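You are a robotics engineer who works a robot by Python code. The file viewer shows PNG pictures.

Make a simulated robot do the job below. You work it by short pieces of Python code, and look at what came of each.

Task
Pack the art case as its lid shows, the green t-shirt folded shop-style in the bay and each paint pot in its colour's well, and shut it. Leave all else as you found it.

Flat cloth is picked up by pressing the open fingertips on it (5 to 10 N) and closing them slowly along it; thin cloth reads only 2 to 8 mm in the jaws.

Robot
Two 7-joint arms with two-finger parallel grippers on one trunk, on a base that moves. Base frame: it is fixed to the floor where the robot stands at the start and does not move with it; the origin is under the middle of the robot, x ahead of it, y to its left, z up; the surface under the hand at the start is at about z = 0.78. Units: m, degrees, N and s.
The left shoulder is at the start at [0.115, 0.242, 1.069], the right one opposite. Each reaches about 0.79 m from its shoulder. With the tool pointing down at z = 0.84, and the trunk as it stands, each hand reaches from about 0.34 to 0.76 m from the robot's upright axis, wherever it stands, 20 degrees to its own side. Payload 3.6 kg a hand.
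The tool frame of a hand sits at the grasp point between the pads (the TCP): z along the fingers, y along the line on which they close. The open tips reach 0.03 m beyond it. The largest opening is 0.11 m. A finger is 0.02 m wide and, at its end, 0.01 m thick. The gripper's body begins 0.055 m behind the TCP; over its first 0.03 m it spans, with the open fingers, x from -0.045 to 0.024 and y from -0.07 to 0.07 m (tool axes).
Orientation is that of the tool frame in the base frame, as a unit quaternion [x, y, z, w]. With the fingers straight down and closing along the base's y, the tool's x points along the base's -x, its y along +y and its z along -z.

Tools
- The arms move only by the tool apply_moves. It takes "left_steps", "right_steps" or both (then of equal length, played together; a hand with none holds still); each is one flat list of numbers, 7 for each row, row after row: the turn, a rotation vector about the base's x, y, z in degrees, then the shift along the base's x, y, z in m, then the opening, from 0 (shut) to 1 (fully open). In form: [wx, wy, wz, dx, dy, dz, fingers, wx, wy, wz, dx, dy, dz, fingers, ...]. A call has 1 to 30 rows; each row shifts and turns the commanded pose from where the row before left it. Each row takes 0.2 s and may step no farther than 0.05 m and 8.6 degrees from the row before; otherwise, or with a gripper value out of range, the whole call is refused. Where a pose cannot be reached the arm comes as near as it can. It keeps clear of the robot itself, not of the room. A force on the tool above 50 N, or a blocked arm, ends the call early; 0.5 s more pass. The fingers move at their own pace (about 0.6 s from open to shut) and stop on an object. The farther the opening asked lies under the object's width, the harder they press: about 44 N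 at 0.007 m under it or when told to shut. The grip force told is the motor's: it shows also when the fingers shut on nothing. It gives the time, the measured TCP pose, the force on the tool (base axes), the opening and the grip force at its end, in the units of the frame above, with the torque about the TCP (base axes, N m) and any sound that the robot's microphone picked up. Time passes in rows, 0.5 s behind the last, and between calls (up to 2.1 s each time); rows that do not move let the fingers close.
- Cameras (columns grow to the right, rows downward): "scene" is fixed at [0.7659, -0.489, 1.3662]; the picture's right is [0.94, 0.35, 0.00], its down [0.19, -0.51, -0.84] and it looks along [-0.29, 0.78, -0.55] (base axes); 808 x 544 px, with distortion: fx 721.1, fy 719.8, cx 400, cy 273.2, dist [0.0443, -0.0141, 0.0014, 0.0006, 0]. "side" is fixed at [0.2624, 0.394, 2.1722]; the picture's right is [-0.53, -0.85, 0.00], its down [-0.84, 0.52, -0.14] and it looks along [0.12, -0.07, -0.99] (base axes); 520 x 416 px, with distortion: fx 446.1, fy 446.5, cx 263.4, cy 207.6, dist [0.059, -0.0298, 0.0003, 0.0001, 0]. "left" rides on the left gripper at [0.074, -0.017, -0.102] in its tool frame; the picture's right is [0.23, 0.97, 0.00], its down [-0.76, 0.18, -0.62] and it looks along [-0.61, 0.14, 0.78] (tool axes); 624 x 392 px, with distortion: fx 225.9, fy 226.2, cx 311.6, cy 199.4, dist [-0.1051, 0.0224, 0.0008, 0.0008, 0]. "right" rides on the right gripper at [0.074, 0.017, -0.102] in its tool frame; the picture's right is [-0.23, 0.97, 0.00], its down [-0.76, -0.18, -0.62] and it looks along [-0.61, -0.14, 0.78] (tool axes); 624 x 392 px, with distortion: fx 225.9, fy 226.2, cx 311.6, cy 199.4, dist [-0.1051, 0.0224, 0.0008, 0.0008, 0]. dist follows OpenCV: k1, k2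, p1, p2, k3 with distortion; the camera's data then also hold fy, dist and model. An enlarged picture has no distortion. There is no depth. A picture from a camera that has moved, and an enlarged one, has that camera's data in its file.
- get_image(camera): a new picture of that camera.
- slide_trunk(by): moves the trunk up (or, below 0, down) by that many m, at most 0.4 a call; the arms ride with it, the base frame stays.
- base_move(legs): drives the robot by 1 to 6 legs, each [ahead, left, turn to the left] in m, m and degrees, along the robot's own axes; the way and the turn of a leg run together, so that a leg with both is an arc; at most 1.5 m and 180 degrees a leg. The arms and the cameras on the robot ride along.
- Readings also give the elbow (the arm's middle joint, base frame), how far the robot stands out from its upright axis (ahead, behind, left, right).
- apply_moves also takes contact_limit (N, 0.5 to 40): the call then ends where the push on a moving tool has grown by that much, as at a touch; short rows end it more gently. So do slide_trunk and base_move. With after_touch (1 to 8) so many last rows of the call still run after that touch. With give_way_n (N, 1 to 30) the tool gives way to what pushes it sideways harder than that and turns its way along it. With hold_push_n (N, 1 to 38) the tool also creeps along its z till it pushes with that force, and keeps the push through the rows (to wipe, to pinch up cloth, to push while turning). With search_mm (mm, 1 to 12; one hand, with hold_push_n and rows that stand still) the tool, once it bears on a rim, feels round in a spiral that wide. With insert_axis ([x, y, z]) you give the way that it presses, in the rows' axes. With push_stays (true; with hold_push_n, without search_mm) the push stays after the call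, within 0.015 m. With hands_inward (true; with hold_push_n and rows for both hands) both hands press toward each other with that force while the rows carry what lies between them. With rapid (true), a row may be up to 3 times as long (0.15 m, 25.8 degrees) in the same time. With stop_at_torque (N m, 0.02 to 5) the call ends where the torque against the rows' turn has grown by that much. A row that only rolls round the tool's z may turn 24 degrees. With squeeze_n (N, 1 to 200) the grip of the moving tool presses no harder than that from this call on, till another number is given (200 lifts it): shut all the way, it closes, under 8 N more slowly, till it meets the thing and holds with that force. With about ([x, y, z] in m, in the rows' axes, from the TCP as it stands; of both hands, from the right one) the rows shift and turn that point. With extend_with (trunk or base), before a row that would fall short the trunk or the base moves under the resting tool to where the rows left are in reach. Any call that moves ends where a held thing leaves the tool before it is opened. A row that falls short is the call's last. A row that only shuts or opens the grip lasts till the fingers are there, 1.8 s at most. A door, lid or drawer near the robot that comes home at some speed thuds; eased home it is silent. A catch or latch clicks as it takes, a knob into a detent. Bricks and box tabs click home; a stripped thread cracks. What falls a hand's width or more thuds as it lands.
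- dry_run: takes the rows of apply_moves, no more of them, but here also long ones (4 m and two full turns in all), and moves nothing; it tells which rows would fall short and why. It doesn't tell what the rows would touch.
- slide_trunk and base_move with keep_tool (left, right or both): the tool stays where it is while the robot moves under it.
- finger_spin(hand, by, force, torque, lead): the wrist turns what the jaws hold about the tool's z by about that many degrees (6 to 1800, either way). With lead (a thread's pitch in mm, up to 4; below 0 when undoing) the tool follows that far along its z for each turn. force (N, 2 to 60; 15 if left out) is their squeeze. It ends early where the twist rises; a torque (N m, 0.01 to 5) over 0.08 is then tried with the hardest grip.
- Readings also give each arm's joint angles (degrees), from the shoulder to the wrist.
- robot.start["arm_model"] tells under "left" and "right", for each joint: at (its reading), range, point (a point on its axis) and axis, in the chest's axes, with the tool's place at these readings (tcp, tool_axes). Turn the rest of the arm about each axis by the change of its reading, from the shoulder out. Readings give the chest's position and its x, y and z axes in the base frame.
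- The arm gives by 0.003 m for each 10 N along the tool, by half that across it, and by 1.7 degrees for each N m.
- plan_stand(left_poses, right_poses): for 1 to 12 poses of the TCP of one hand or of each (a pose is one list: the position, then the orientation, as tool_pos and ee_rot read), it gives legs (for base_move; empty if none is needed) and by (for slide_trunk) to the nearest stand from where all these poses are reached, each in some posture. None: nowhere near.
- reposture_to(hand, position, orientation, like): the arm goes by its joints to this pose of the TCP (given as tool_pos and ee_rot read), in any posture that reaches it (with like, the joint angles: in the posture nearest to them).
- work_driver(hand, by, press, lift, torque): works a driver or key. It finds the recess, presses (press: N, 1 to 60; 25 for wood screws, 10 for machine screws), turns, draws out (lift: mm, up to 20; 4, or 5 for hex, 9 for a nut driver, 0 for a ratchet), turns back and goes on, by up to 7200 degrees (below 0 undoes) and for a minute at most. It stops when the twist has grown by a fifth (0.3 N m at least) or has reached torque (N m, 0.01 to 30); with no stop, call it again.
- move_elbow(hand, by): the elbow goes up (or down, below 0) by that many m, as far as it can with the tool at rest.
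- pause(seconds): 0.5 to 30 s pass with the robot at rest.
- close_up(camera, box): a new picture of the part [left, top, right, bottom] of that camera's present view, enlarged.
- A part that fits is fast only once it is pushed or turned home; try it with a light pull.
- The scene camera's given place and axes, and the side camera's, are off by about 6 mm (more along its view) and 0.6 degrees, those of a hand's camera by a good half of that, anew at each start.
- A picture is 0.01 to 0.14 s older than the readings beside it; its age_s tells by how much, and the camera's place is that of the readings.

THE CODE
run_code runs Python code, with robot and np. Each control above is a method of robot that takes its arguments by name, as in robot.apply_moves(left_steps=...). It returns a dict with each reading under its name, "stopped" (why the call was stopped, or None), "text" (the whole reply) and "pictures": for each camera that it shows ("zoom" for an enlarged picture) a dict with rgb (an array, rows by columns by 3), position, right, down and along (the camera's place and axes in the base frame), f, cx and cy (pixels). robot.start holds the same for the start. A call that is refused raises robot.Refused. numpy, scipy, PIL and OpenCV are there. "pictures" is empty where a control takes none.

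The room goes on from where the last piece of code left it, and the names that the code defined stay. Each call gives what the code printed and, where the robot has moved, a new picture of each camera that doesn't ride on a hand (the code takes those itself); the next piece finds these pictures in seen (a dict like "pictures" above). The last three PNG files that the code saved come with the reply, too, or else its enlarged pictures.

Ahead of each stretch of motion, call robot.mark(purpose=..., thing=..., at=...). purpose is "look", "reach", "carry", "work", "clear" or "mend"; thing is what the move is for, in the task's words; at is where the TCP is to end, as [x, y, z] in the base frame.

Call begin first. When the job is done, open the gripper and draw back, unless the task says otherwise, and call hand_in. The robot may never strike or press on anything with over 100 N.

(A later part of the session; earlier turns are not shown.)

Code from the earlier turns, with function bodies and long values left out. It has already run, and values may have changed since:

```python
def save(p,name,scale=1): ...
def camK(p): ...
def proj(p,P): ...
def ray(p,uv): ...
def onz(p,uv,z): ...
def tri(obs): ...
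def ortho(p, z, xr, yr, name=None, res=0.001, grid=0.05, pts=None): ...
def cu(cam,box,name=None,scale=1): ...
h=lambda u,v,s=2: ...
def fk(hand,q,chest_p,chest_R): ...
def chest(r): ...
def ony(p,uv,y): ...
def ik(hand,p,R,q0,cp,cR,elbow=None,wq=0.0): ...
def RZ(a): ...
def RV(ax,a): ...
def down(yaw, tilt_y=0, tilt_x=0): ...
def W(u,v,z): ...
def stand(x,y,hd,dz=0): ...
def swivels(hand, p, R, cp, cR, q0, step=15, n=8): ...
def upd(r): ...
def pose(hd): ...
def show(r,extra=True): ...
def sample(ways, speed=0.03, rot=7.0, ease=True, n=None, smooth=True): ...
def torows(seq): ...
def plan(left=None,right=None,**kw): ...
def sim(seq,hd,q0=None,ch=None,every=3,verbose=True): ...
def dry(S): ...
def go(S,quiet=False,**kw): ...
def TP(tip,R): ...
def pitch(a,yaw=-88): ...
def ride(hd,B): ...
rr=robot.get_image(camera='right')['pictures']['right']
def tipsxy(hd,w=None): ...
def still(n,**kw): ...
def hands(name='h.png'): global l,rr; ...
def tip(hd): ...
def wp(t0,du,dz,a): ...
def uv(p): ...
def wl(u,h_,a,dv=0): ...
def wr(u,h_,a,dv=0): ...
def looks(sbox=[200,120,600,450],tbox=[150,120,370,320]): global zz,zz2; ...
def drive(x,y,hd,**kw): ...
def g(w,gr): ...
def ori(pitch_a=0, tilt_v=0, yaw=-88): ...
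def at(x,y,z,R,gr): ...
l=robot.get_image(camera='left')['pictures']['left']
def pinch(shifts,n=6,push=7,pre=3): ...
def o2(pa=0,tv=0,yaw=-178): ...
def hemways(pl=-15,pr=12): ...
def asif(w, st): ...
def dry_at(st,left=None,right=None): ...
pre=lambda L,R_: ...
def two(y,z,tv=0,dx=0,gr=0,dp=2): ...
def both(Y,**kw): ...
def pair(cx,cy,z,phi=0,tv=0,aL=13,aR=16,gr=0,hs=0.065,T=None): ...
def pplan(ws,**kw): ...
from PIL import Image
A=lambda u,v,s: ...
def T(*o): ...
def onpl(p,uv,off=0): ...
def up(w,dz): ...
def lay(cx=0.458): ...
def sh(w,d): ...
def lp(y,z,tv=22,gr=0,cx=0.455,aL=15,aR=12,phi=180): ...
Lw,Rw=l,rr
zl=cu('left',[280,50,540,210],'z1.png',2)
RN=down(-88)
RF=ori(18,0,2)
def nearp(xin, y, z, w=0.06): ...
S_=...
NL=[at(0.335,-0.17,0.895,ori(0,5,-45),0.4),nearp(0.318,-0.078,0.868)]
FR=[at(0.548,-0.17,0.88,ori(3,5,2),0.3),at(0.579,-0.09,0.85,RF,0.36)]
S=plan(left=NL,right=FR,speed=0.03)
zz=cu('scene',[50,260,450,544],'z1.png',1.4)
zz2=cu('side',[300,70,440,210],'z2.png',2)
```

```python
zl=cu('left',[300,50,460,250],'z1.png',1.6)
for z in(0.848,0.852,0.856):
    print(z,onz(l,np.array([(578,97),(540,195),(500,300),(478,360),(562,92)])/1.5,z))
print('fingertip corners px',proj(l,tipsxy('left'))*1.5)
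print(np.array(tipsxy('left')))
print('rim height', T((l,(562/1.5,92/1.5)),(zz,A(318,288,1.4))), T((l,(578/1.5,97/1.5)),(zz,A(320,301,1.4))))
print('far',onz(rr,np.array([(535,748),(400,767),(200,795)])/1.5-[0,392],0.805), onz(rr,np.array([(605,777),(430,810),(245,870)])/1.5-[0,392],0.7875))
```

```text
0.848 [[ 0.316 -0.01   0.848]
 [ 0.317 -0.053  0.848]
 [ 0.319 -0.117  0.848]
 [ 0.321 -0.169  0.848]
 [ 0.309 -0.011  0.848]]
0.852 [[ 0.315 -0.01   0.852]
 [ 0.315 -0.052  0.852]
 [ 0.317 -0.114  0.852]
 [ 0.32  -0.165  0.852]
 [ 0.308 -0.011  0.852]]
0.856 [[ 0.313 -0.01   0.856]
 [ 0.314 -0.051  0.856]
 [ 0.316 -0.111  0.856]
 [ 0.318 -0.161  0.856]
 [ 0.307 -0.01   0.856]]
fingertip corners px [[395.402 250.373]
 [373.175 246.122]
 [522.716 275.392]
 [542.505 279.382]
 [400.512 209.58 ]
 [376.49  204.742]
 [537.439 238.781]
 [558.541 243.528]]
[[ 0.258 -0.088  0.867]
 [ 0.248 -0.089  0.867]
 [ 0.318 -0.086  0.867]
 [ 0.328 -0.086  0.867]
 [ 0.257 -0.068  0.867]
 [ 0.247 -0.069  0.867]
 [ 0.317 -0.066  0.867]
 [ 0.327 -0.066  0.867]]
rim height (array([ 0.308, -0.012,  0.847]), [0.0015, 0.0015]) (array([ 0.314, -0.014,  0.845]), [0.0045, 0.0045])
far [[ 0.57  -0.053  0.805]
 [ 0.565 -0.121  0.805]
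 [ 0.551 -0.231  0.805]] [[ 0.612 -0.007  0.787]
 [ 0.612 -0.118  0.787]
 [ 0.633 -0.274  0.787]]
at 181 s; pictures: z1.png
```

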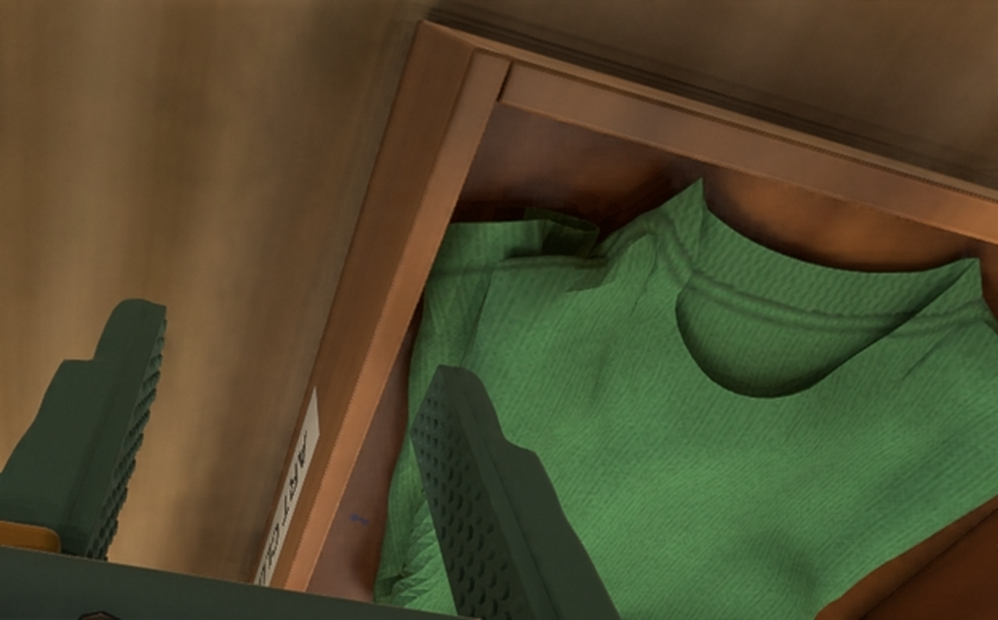

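```python
NL=[nearp(0.317,-0.077,0.82),nearp(0.317,-0.077,0.7915)]
FR=[at(0.583,-0.09,0.82,RF,0.36),at(0.583,-0.09,0.794,RF,0.36)]
S=plan(left=NL,right=FR,speed=0.02)
robot.mark(purpose='reach',thing='green t-shirt (side edges)',at=[float(x) for x in NL[-1][0]])
r=go(S)
print(tip('left'),tip('right'))
hands(); zz=cu('scene',[50,260,450,544],'z1.png',1.4)
if r['stopped'] is None and max(np.linalg.norm(r['left_contact_force']),np.linalg.norm(r['right_contact_force']))<3:
    Image.open('h.png').save('h0.png')
    NL=[nearp(0.346,-0.077,0.794)]
    FR=[at(0.558,-0.09,0.794,RF,0.36)]
    S=plan(left=NL,right=FR,n=6,ease=False)
    robot.mark(purpose='work',thing='green t-shirt (square the sides)',at=[float(x) for x in NL[-1][0]])
    r=go(S)
    print(tip('left'),tip('right'))
    hands(); zz=cu('scene',[50,260,450,544],'z1.png',1.4)
```

```text
t 182.4 stopped: None
  left [0.2878, -0.0789, 0.8238] F [-0.4, 0.1, 0.0] w 0.06 g 0.1 el [0.3363, 0.2052, 0.972] q [85.5, 24.2, -86.1, 136.2, 117.5, -124.2, 60.6]
  right [0.5708, -0.0894, 0.8222] F [-0.2, 0.0, 0.1] w 0.0394 g 0.1 el [0.4158, -0.3554, 1.0828] q [109.0, 0.9, -108.4, 73.5, -123.1, 82.4, -124.6]
  base [-0.0291, -0.1716, 4.9] out [0.63, 0.326, 0.406, 0.303] chest [0.0678, -0.1637, 1.0752]
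  | left joints allow a turn about the tool's z of: [250.0, -80.0]
  | right joints allow a turn about the tool's z of: [310.0, -50.0]
[ 0.288 -0.079  0.794] [ 0.58  -0.089  0.794]
t 184.1 stopped: None
  left [0.3152, -0.0779, 0.8223] F [0.3, 0.7, 0.4] w 0.06 g 0.0 el [0.3322, 0.2052, 0.9644] q [84.1, 25.1, -83.1, 131.5, 118.0, -125.4, 55.1]
  right [0.5501, -0.0928, 0.8232] F [0.3, -0.3, -0.7] w 0.0389 g 0.0 el [0.4136, -0.36, 1.0846] q [110.1, 2.4, -108.8, 80.5, -125.2, 83.2, -118.6]
  base [-0.0292, -0.1716, 4.9] out [0.607, 0.326, 0.41, 0.305] chest [0.0669, -0.1636, 1.0761]
  | left joints allow a turn about the tool's z of: [250.0, -130.0]
  | right joints allow a turn about the tool's z of: [310.0, -60.0]
[ 0.315 -0.078  0.792] [ 0.56  -0.093  0.795]
at 184 s; pictures: scene, side, h0.png, h.png, z1.png
```

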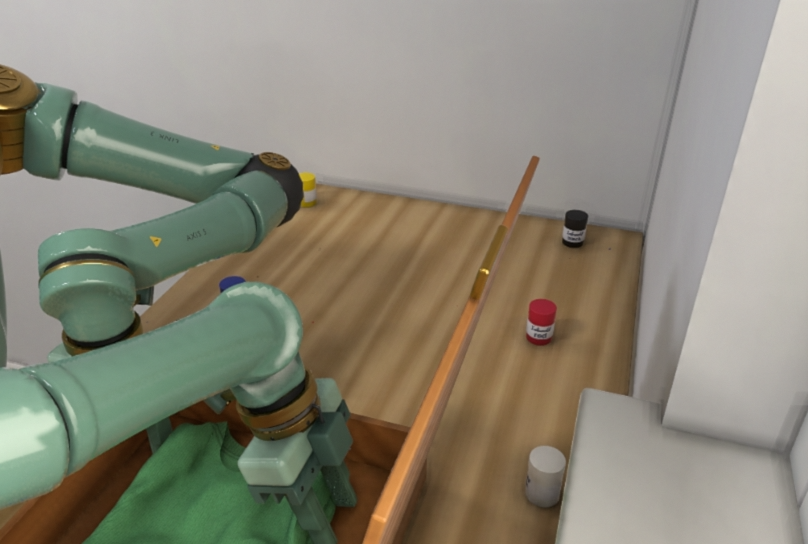

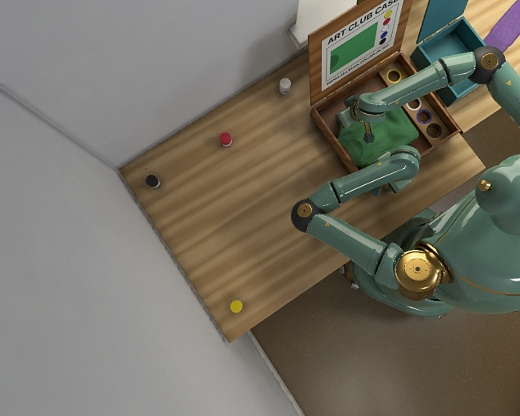

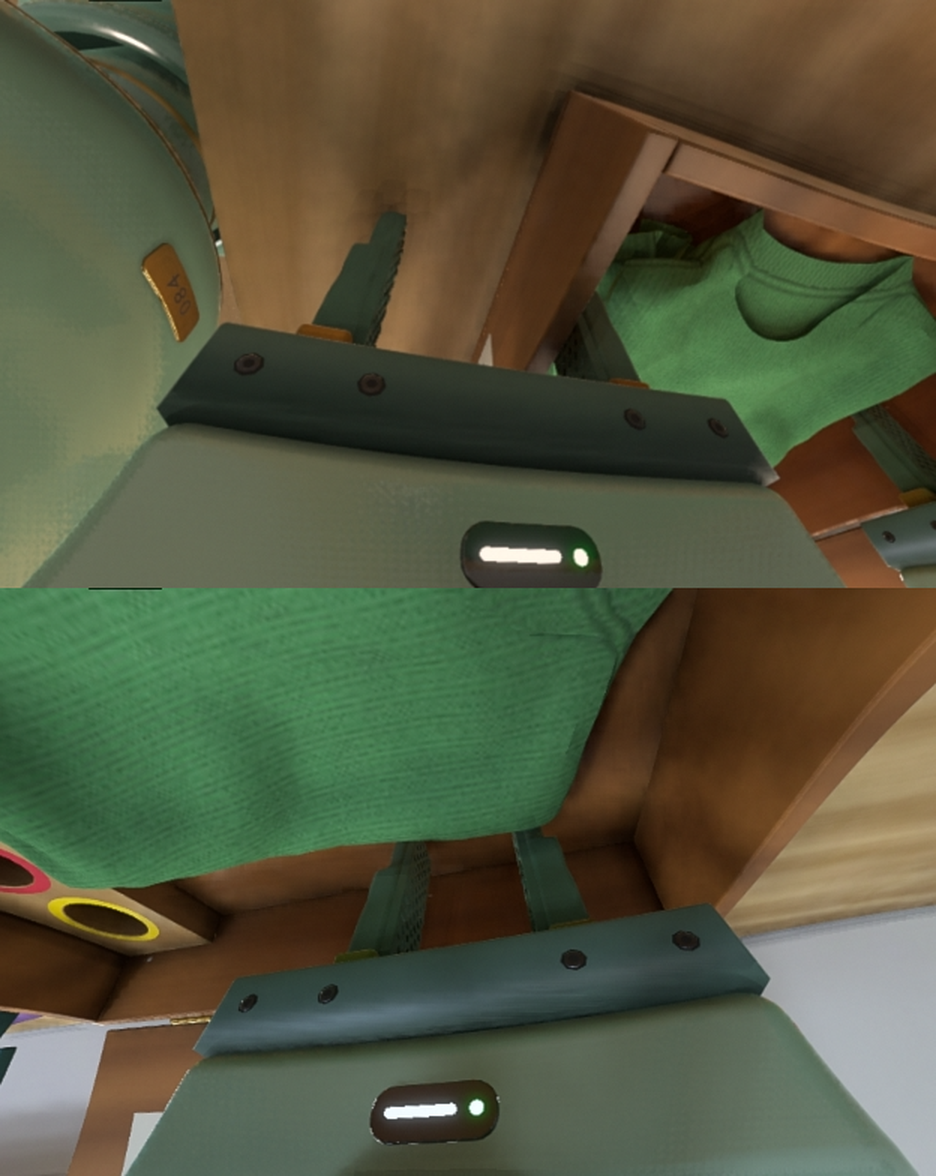

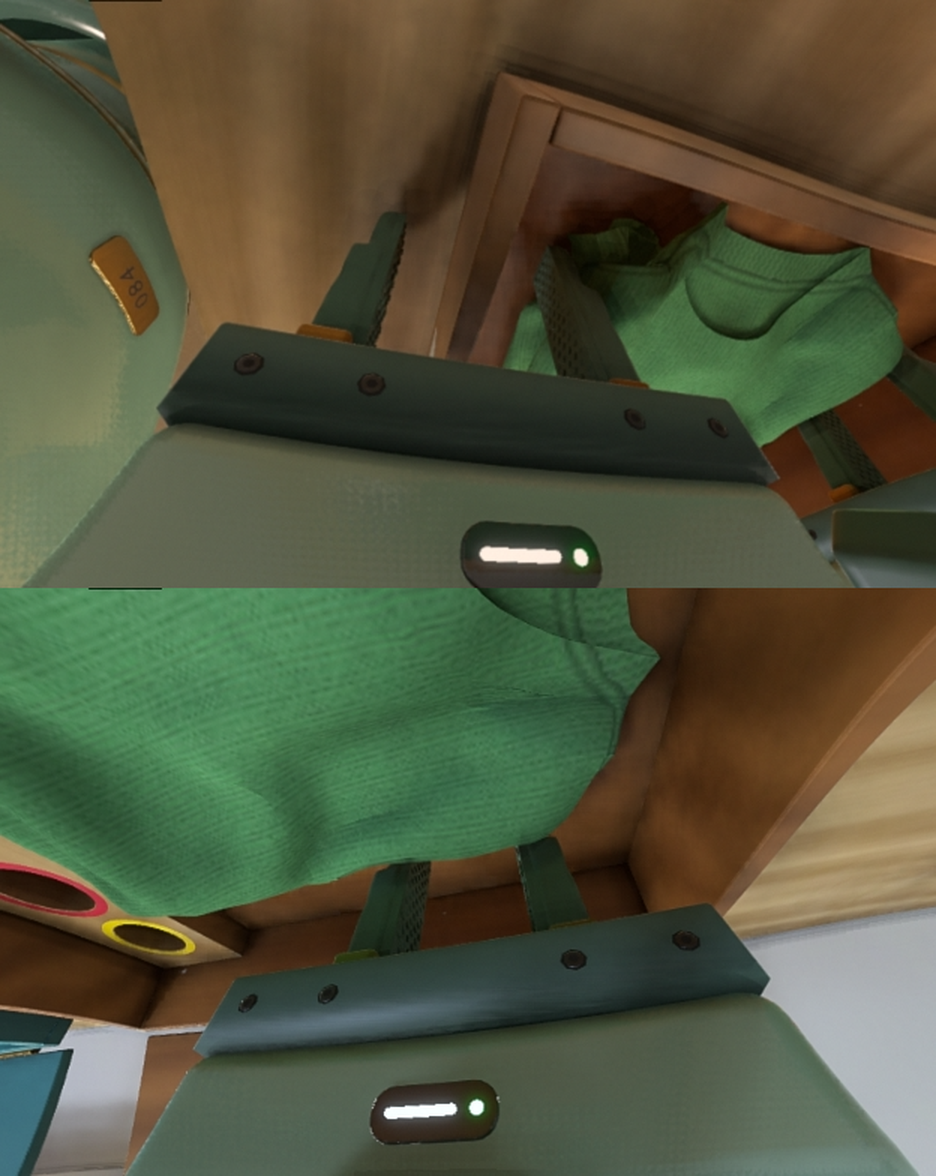

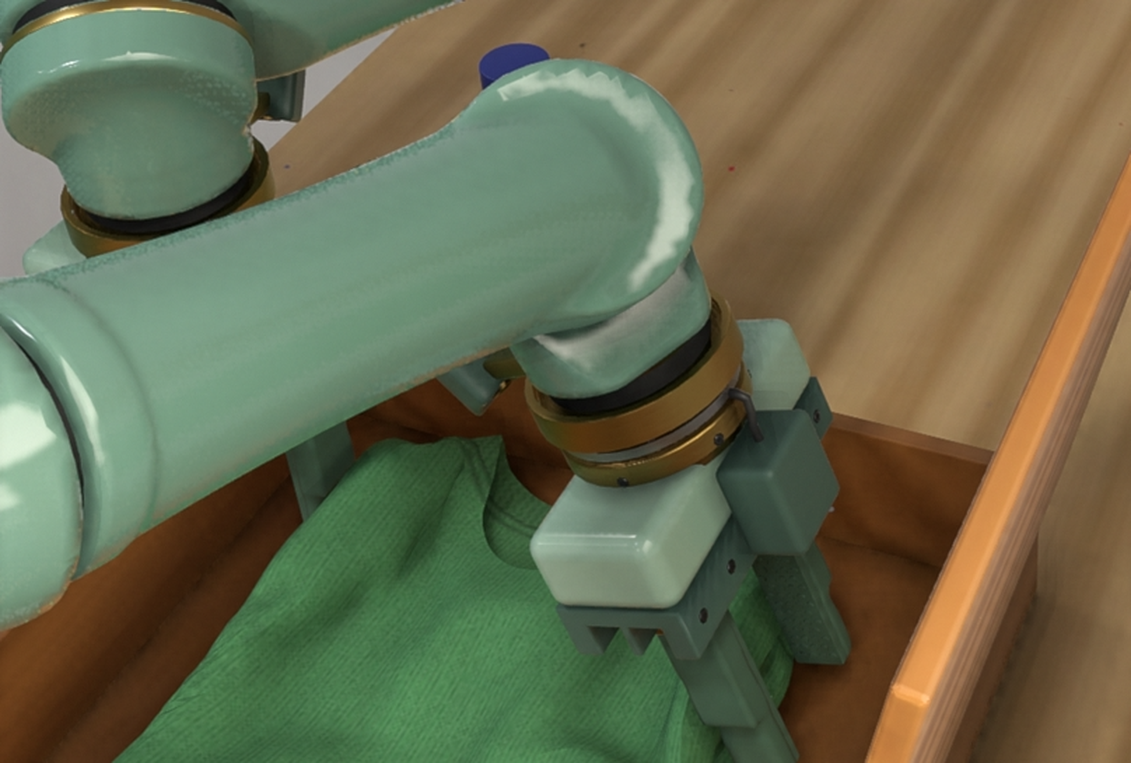

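```python
NL=[nearp(0.349,-0.077,0.794),nearp(0.326,-0.085,0.794),nearp(0.325,-0.125,0.7915),nearp(0.351,-0.125,0.7935),nearp(0.342,-0.125,0.80),nearp(0.338,-0.11,0.885)]
FR=[at(0.552,-0.09,0.794,RF,0.36)]*4+[at(0.562,-0.09,0.80,RF,0.36),at(0.565,-0.10,0.885,RF,0.36)]
S=plan(left=NL,right=FR,speed=0.012,smooth=True)
print(len(S['left']))
robot.mark(purpose='work',thing='green t-shirt (square the sides)',at=[float(x) for x in NL[3][0]])
r=go(S)
print(tip('left'),tip('right'))
hands(); zz=cu('scene',[50,260,450,544],'z1.png',1.4); zz2=cu('side',[300,70,440,210],'z2.png',2)
```

```text
20
t 188.5 stopped: None
  left [0.308, -0.1083, 0.9142] F [0.3, -0.7, -0.4] w 0.06 g 0.0 el [0.3644, 0.1689, 1.0567] q [102.2, 17.3, -79.4, 129.9, 136.6, -123.7, 62.4]
  right [0.5538, -0.0978, 0.9142] F [-0.3, -0.5, -0.4] w 0.0393 g 0.1 el [0.411, -0.3753, 1.1366] q [119.3, 5.0, -103.7, 81.4, -118.9, 91.0, -126.9]
  base [-0.0291, -0.1716, 4.9] out [0.614, 0.326, 0.375, 0.306] chest [0.0677, -0.1633, 1.0744]
  | left joints allow a turn about the tool's z of: [260.0, -180.0]
  | right joints allow a turn about the tool's z of: [320.0, -50.0]
[ 0.308 -0.108  0.884] [ 0.563 -0.097  0.886]
at 189 s; pictures: scene, side, h.png, z1.png, z2.png
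```

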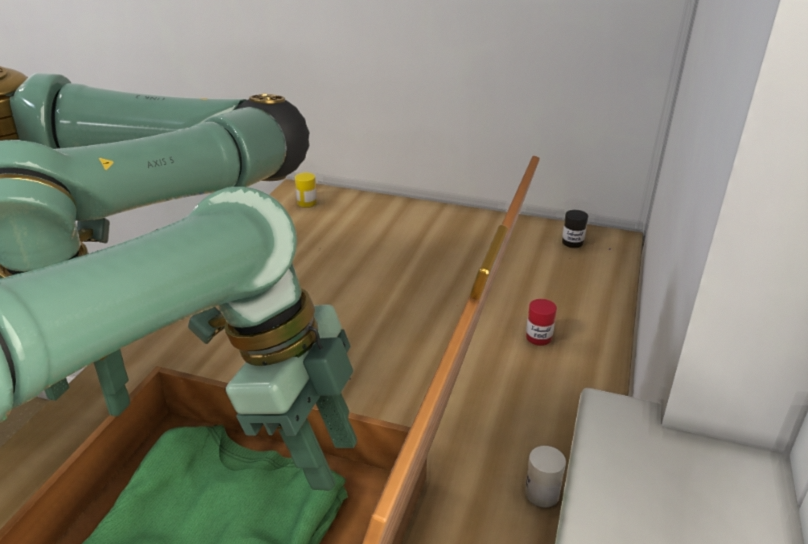

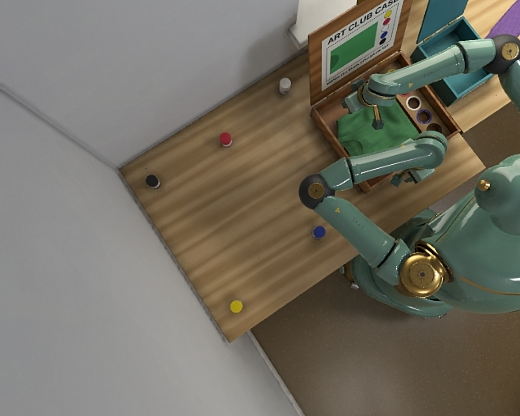

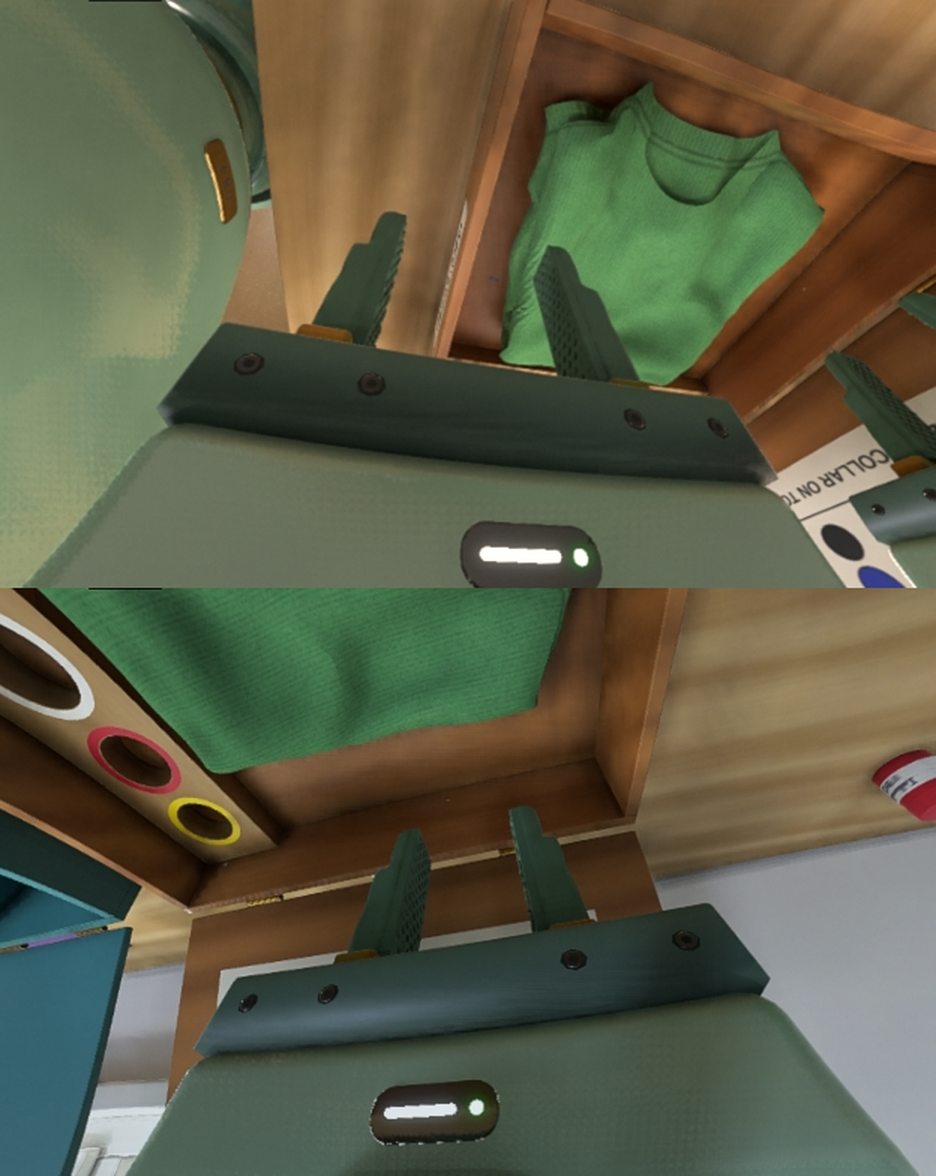

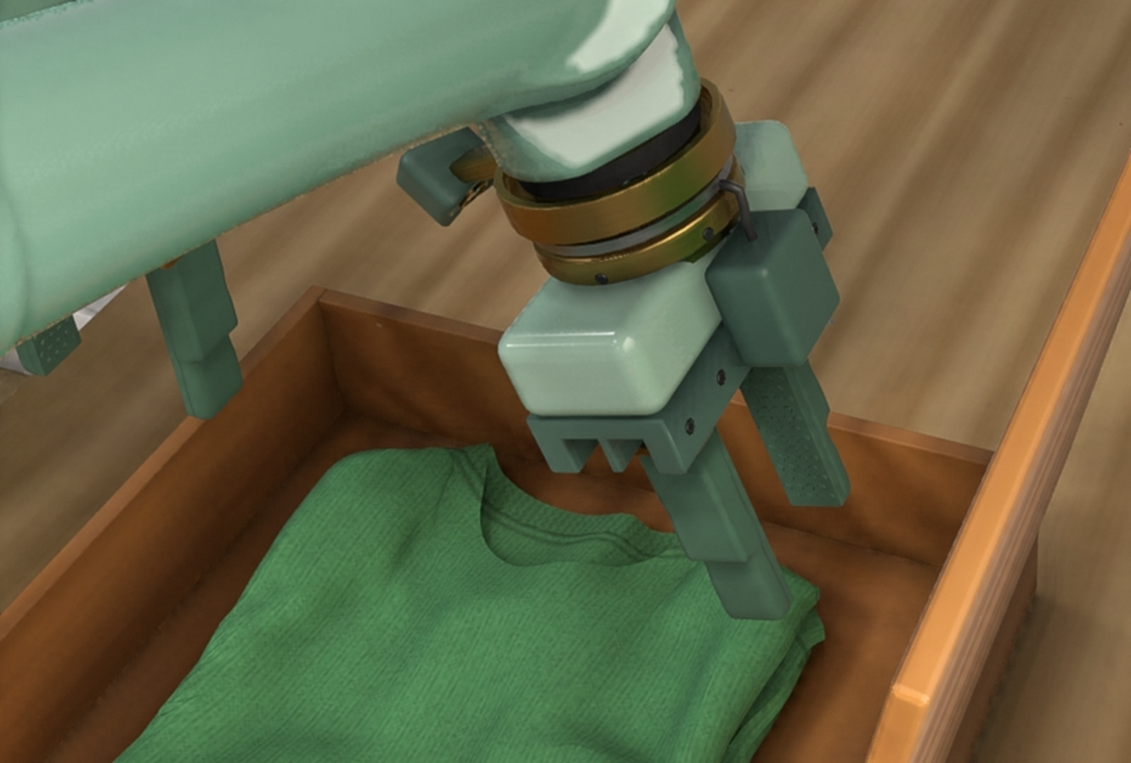

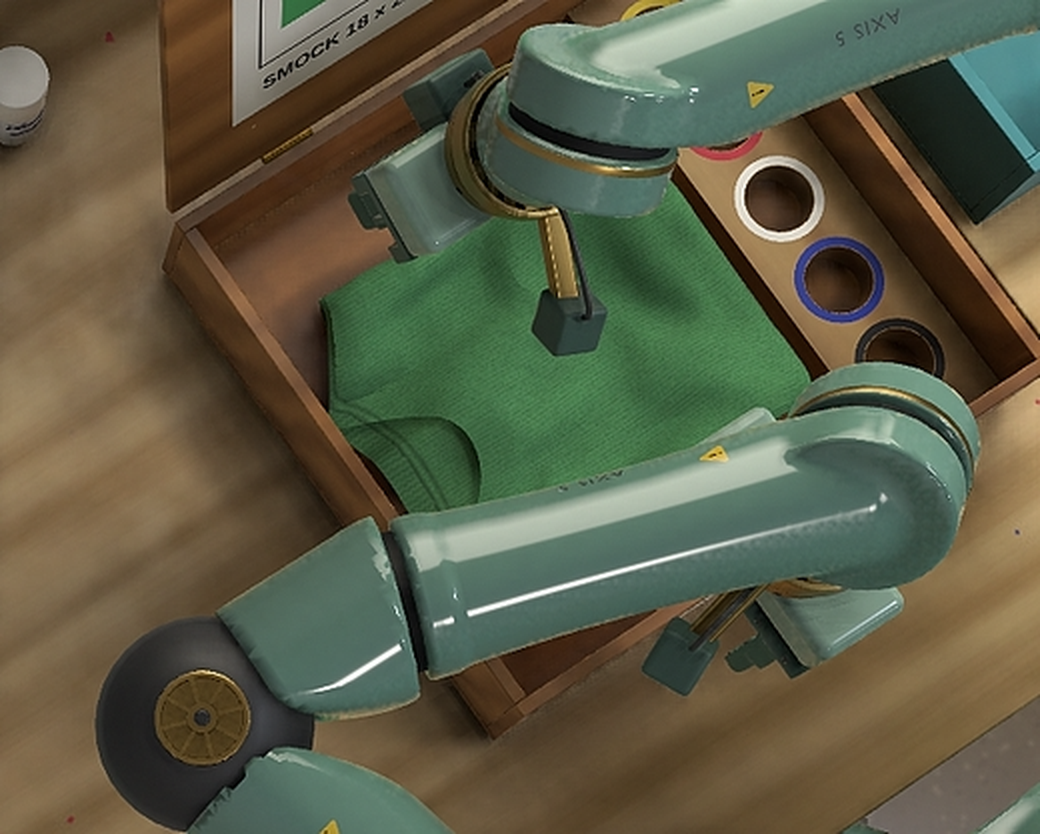

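```python
print('left cam near',onz(l,np.array([(546,103),(543,150),(528,185),(531,210),(512,255),(503,310),(500,355)])/1.5,0.797))
print('left cam far',onz(l,np.array([(823,210),(790,265),(735,315),(690,372)])/1.5,0.80))
print('scene',onz(zz,[A(u,v,1.4) for u,v in[(824,638),(820,590),(770,730),(335,463),(237,610)]],0.80))
print('side',onz(zz2,[A(u,v,2) for u,v in[(321,300),(365,270)]],0.80))
print('tri far corner',T((zz,A(820,590,1.4)),(l,(823/1.5,210/1.5)),(zz2,A(324,300,2))))
ortho(l,0.80,(0.29,0.63),(-0.29,0.02),'o1.png',res=0.0004,grid=0.02)
```

```text
left cam near [[ 0.34  -0.051  0.797]
 [ 0.349 -0.077  0.797]
 [ 0.348 -0.101  0.797]
 [ 0.356 -0.117  0.797]
 [ 0.355 -0.155  0.797]
 [ 0.366 -0.209  0.797]
 [ 0.381 -0.264  0.797]]
left cam far [[ 0.568 -0.054  0.8  ]
 [ 0.583 -0.1    0.8  ]
 [ 0.574 -0.159  0.8  ]
 [ 0.585 -0.239  0.8  ]]
scene [[ 0.554 -0.068  0.8  ]
 [ 0.544 -0.048  0.8  ]
 [ 0.553 -0.11   0.8  ]
 [ 0.337 -0.057  0.8  ]
 [ 0.348 -0.131  0.8  ]]
side [[ 0.546 -0.053  0.8  ]
 [ 0.547 -0.082  0.8  ]]
tri far corner (array([ 0.546, -0.053,  0.811]), [0.0032, 0.0043, 0.0042])
at 189 s; pictures: o1.png
```

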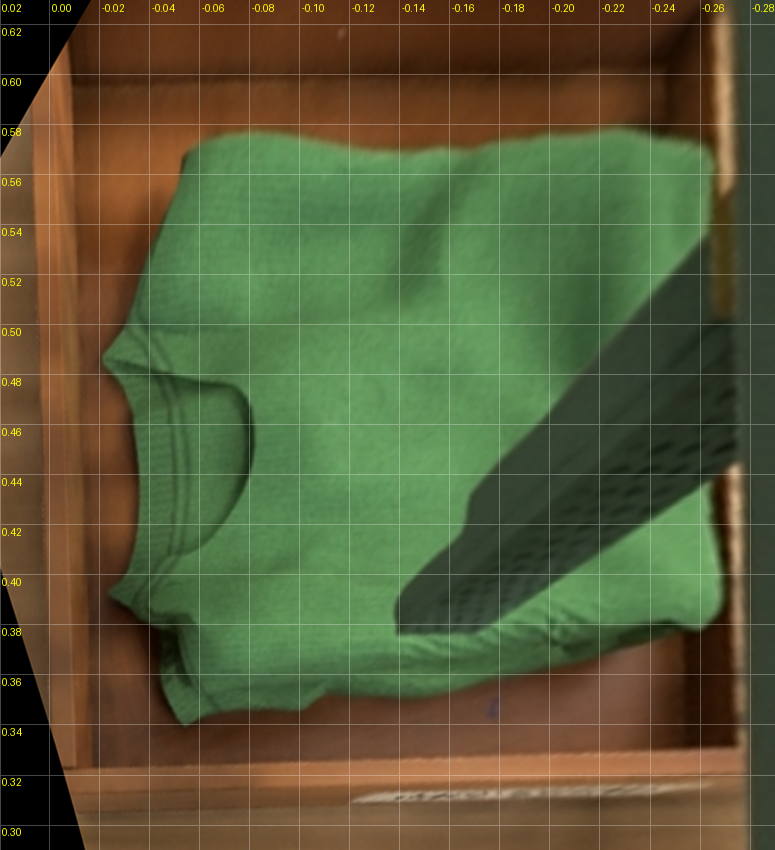

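```python
w=0.07
NL=[nearp(0.321,-0.066,0.83,w),nearp(0.3195,-0.062,0.7915,w),nearp(0.365,-0.062,0.794,w),nearp(0.333,-0.072,0.794,w),nearp(0.331,-0.118,0.7915,w),nearp(0.363,-0.118,0.7935,w),nearp(0.348,-0.118,0.80,w),nearp(0.343,-0.11,0.885,w)]
FR=[at(0.57,-0.093,0.83,RF,0.36),at(0.569,-0.093,0.794,RF,0.36)]+[at(0.538,-0.093,0.794,RF,0.36)]*4+[at(0.553,-0.093,0.80,RF,0.36),at(0.557,-0.10,0.885,RF,0.36)]
S=plan(left=NL,right=FR,speed=0.014,smooth=True)
print(len(S['left']),dry(S))
robot.mark(purpose='work',thing='green t-shirt (square the sides)',at=[float(x) for x in NL[5][0]])
r=go(S)
print(tip('left'),tip('right'))
hands(); zz=cu('scene',[50,260,450,544],'z1.png',1.4); zz2=cu('side',[300,70,440,210],'z2.png',2)
```

```text
30 every row is in reach
t 194.8 stopped: None
  left [0.3087, -0.1112, 0.9155] F [-0.2, -0.1, 0.0] w 0.0701 g 0.1 el [0.3641, 0.168, 1.0561] q [102.2, 16.8, -79.4, 129.3, 136.8, -123.7, 62.7]
  right [0.5491, -0.1015, 0.9115] F [0.4, 0.4, -0.9] w 0.0393 g 0.1 el [0.4116, -0.3765, 1.1443] q [120.2, 5.6, -104.8, 83.6, -117.9, 89.8, -124.9]
  base [-0.0292, -0.1716, 4.9] out [0.607, 0.326, 0.372, 0.309] chest [0.0674, -0.1634, 1.0749]
  | left joints allow a turn about the tool's z of: [260.0, -180.0]
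  | right joints allow a turn about the tool's z of: [320.0, -50.0]
[ 0.309 -0.111  0.886] [ 0.558 -0.101  0.883]
at 195 s; pictures: scene, side, h.png, z1.png, z2.png
```

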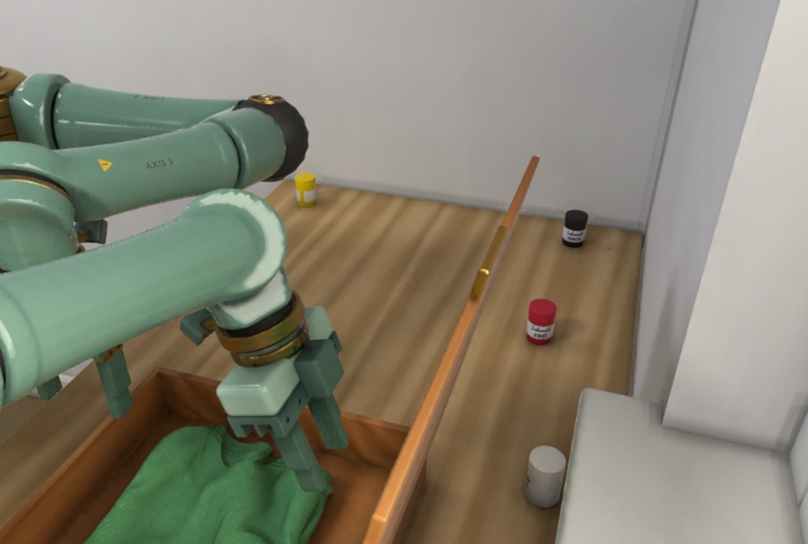

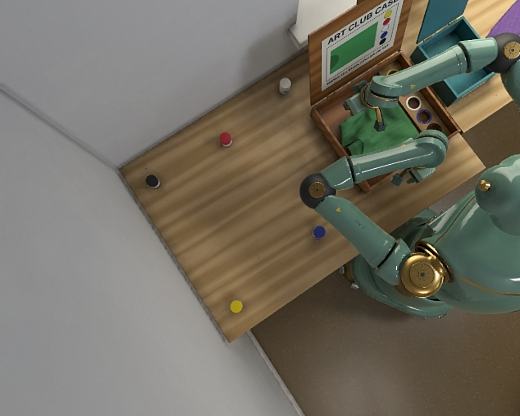

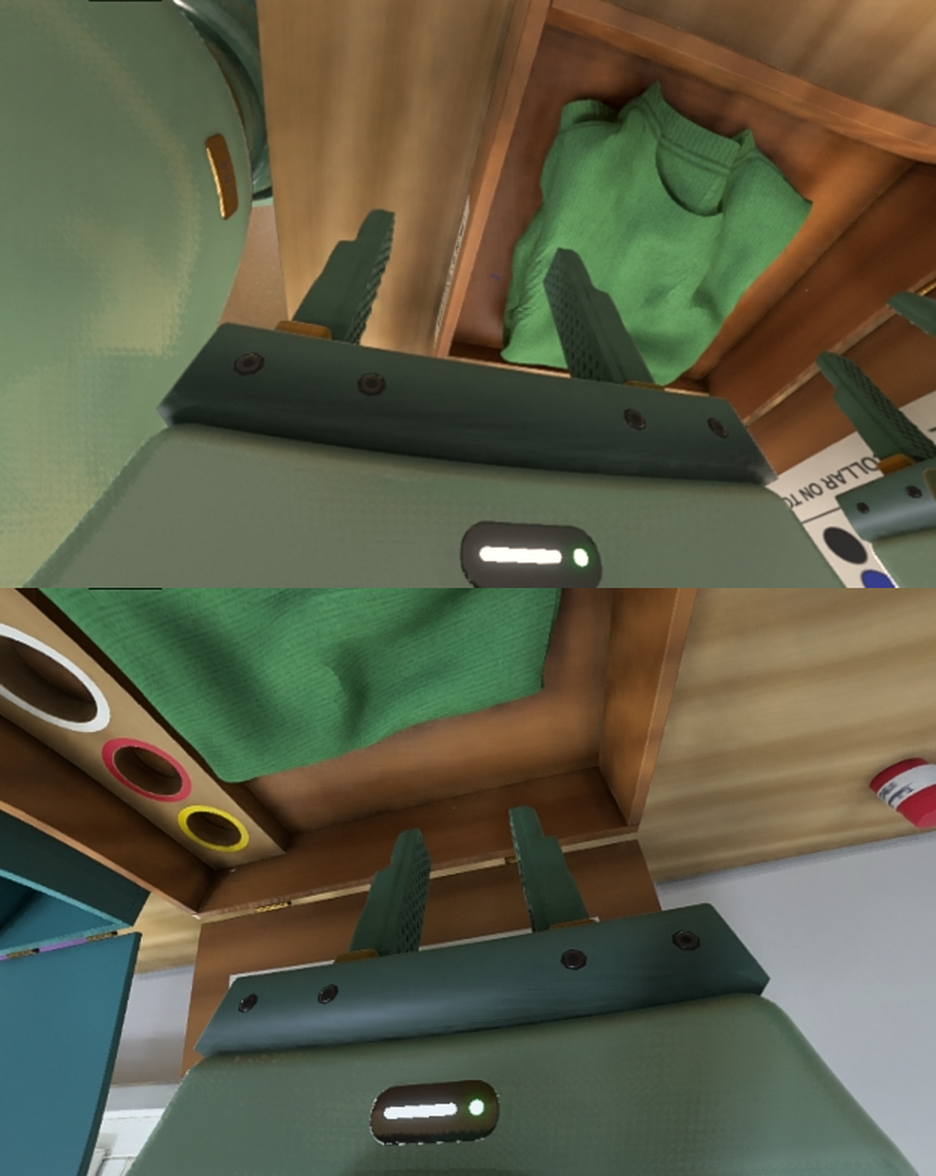

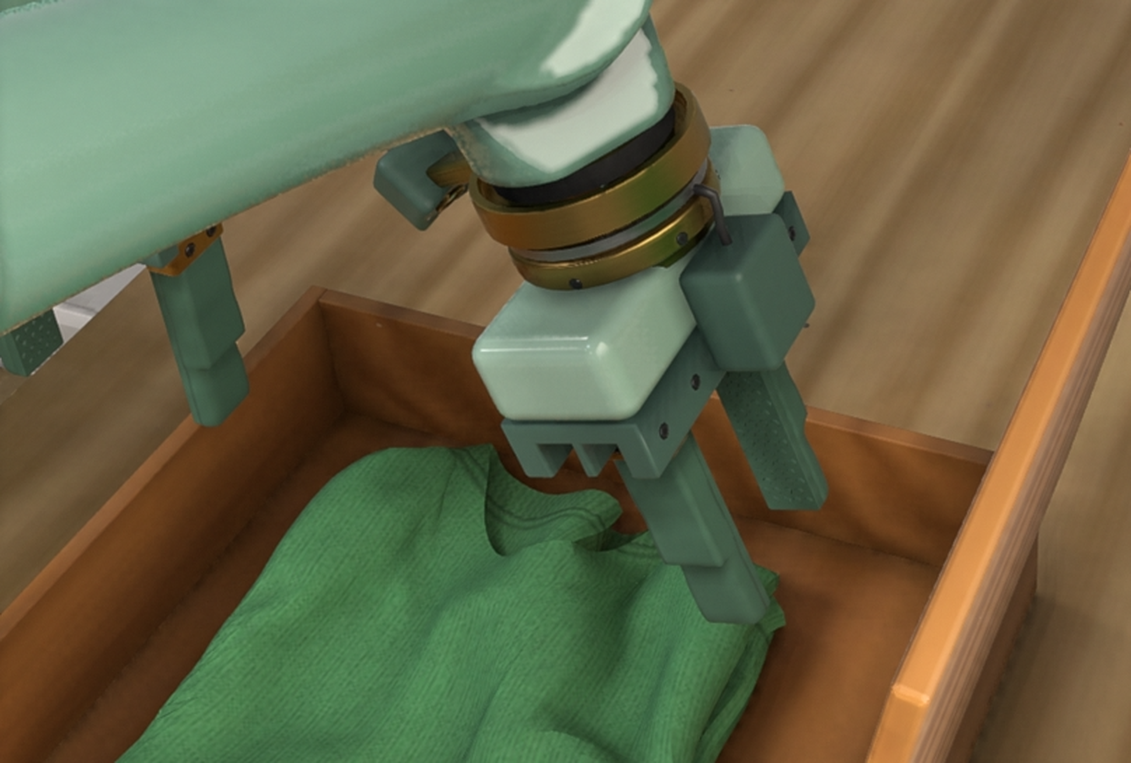

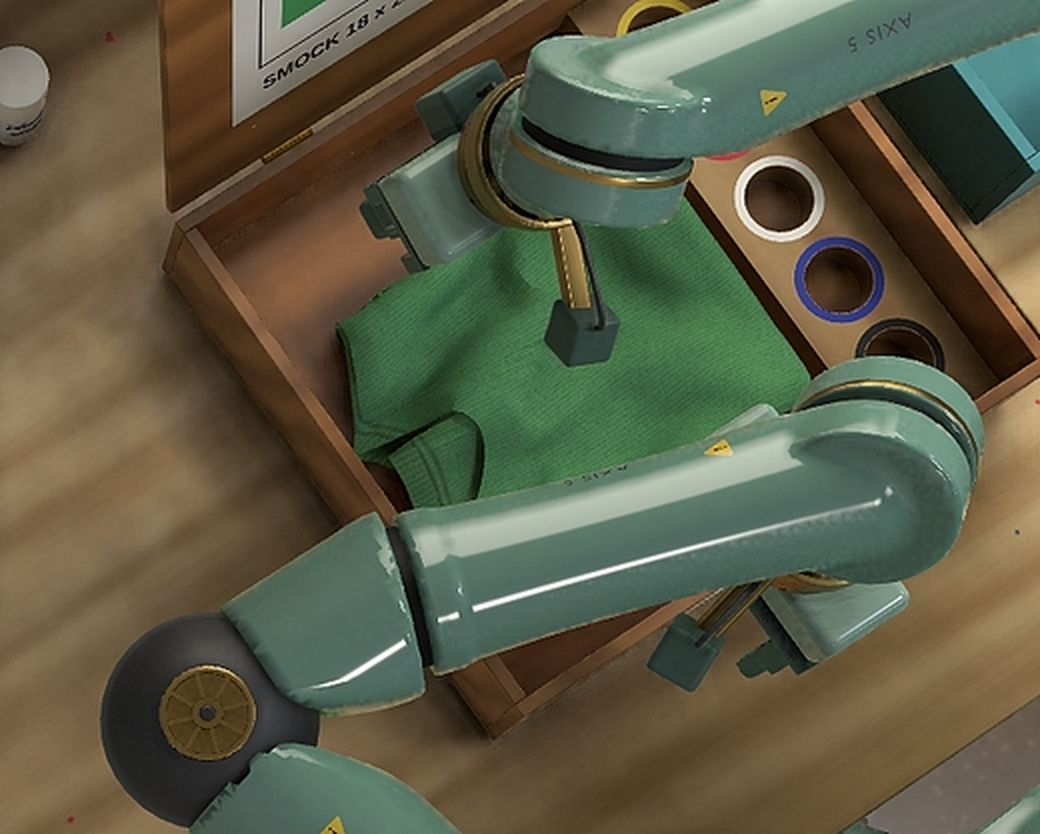

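```python
zl=cu('left',[340,30,560,200],'z1.png',2)
zs=cu('scene',[190,400,360,544],'z2.png',1.4)
print('ruck top',T((l,(741/1.5,140/1.5)),(zz,A(618,503,1.4)),(zz2,A(390,457,2))))
print('far collar tip',T((l,(750/1.5,128/1.5)),(zz2,A(355,455,2))))
print('far corner',T((l,(813/1.5,205/1.5)),(zz,A(780,573,1.4)),(zz2,A(338,325,2))))
print('near collar tip',T((l,(660/1.5,82/1.5)),(zz,A(490,445,1.4))))
print('neck low',T((l,(715/1.5,214/1.5)),(zz2,A(465,412,2))))
print('near',onz(l,np.array([(566,102),(556,135),(540,180),(541,208),(515,245),(503,310)])/1.5,0.80))
```

```text
ruck top (array([ 0.456, -0.036,  0.806]), [0.0049, 0.0039, 0.0027])
far collar tip (array([ 0.466, -0.024,  0.8  ]), [0.0022, 0.0022])
far corner (array([ 0.53 , -0.052,  0.813]), [0.0045, 0.0032, 0.0043])
near collar tip (array([ 0.393, -0.026,  0.804]), [0.0037, 0.0037])
neck low (array([ 0.449, -0.073,  0.838]), [0.0014, 0.0014])
near [[ 0.35  -0.049  0.8  ]
 [ 0.352 -0.068  0.8  ]
 [ 0.353 -0.096  0.8  ]
 [ 0.361 -0.114  0.8  ]
 [ 0.353 -0.146  0.8  ]
 [ 0.365 -0.207  0.8  ]]
at 195 s; pictures: z1.png, z2.png
```

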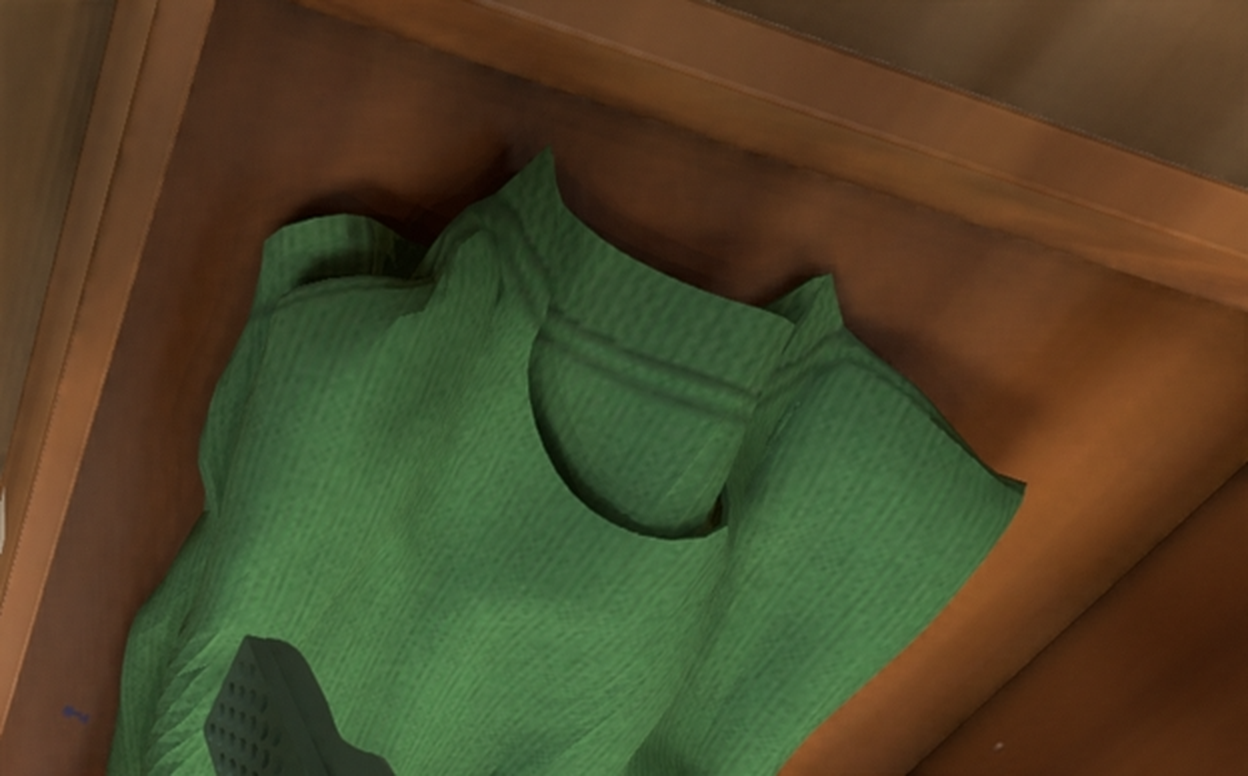

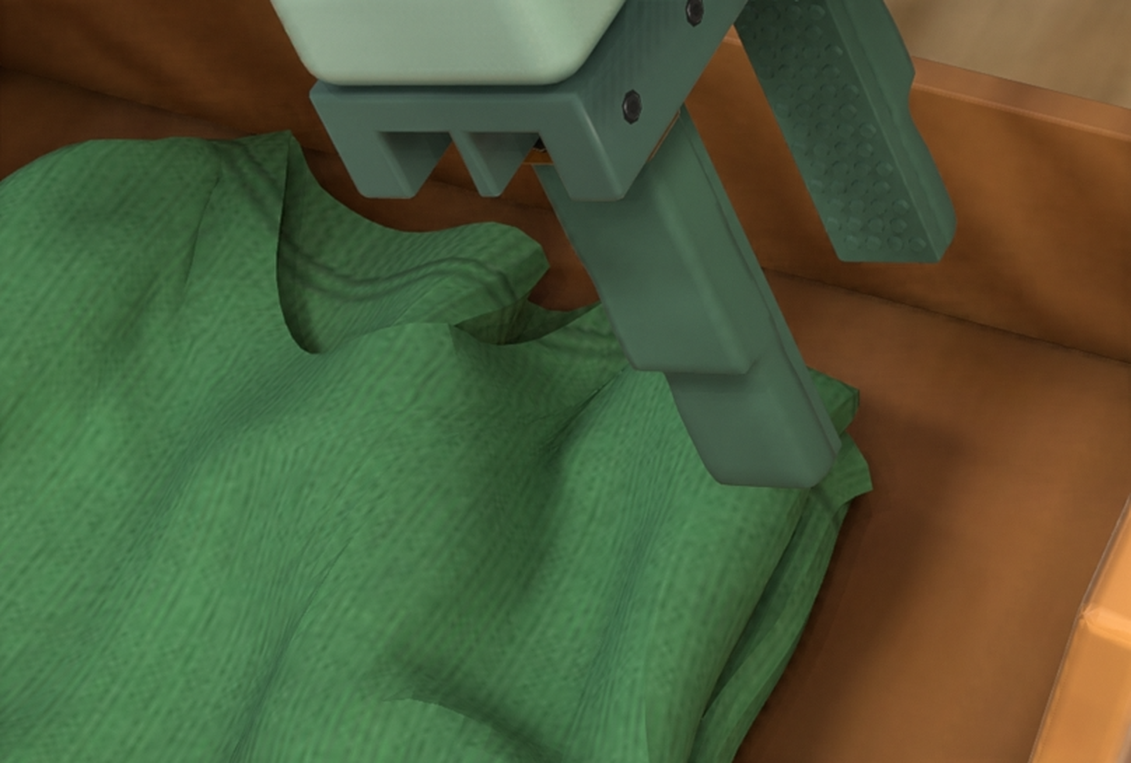

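```python
FR=[at(0.49,-0.082,0.86,RF,0.36),at(0.478,-0.078,0.83,RF,0.36),at(0.485,-0.078,0.813,RF,0.36),at(0.51,-0.078,0.811,RF,0.36),at(0.532,-0.078,0.812,RF,0.36),at(0.538,-0.08,0.83,RF,0.36),at(0.55,-0.10,0.885,RF,0.36)]
S=plan(right=FR,speed=0.014)
print(len(S['right']),dry(S))
robot.mark(purpose='mend',thing='green t-shirt (smooth the collar)',at=[float(x) for x in FR[4][0]])
r=go(S)
print(tip('left'),tip('right'))
hands(); zl=cu('left',[340,30,560,200],'z1.png',2); zz=cu('scene',[50,260,450,544],'z2.png',1.4); zz2=cu('side',[300,70,440,210],'z3.png',2)
```

```text
21 every row is in reach
t 199.2 stopped: None
  left [0.3088, -0.1111, 0.9153] F [-0.2, 0.6, 0.3] w 0.0701 g 0.1 el [0.3675, 0.1676, 1.0581] q [102.3, 16.8, -79.4, 129.3, 136.8, -123.7, 62.7]
  right [0.5405, -0.1006, 0.915] F [0.4, 0.4, -0.7] w 0.0393 g 0.0 el [0.4103, -0.379, 1.1448] q [120.6, 5.8, -104.2, 85.7, -119.3, 90.8, -123.6]
  base [-0.0292, -0.1716, 4.9] out [0.598, 0.326, 0.372, 0.308] chest [0.0677, -0.1633, 1.0745]
  | right joints allow a turn about the tool's z of: [320.0, -50.0]
[ 0.309 -0.111  0.885] [ 0.55  -0.1    0.886]
at 199 s; pictures: scene, side, z1.png, z2.png, z3.png
```

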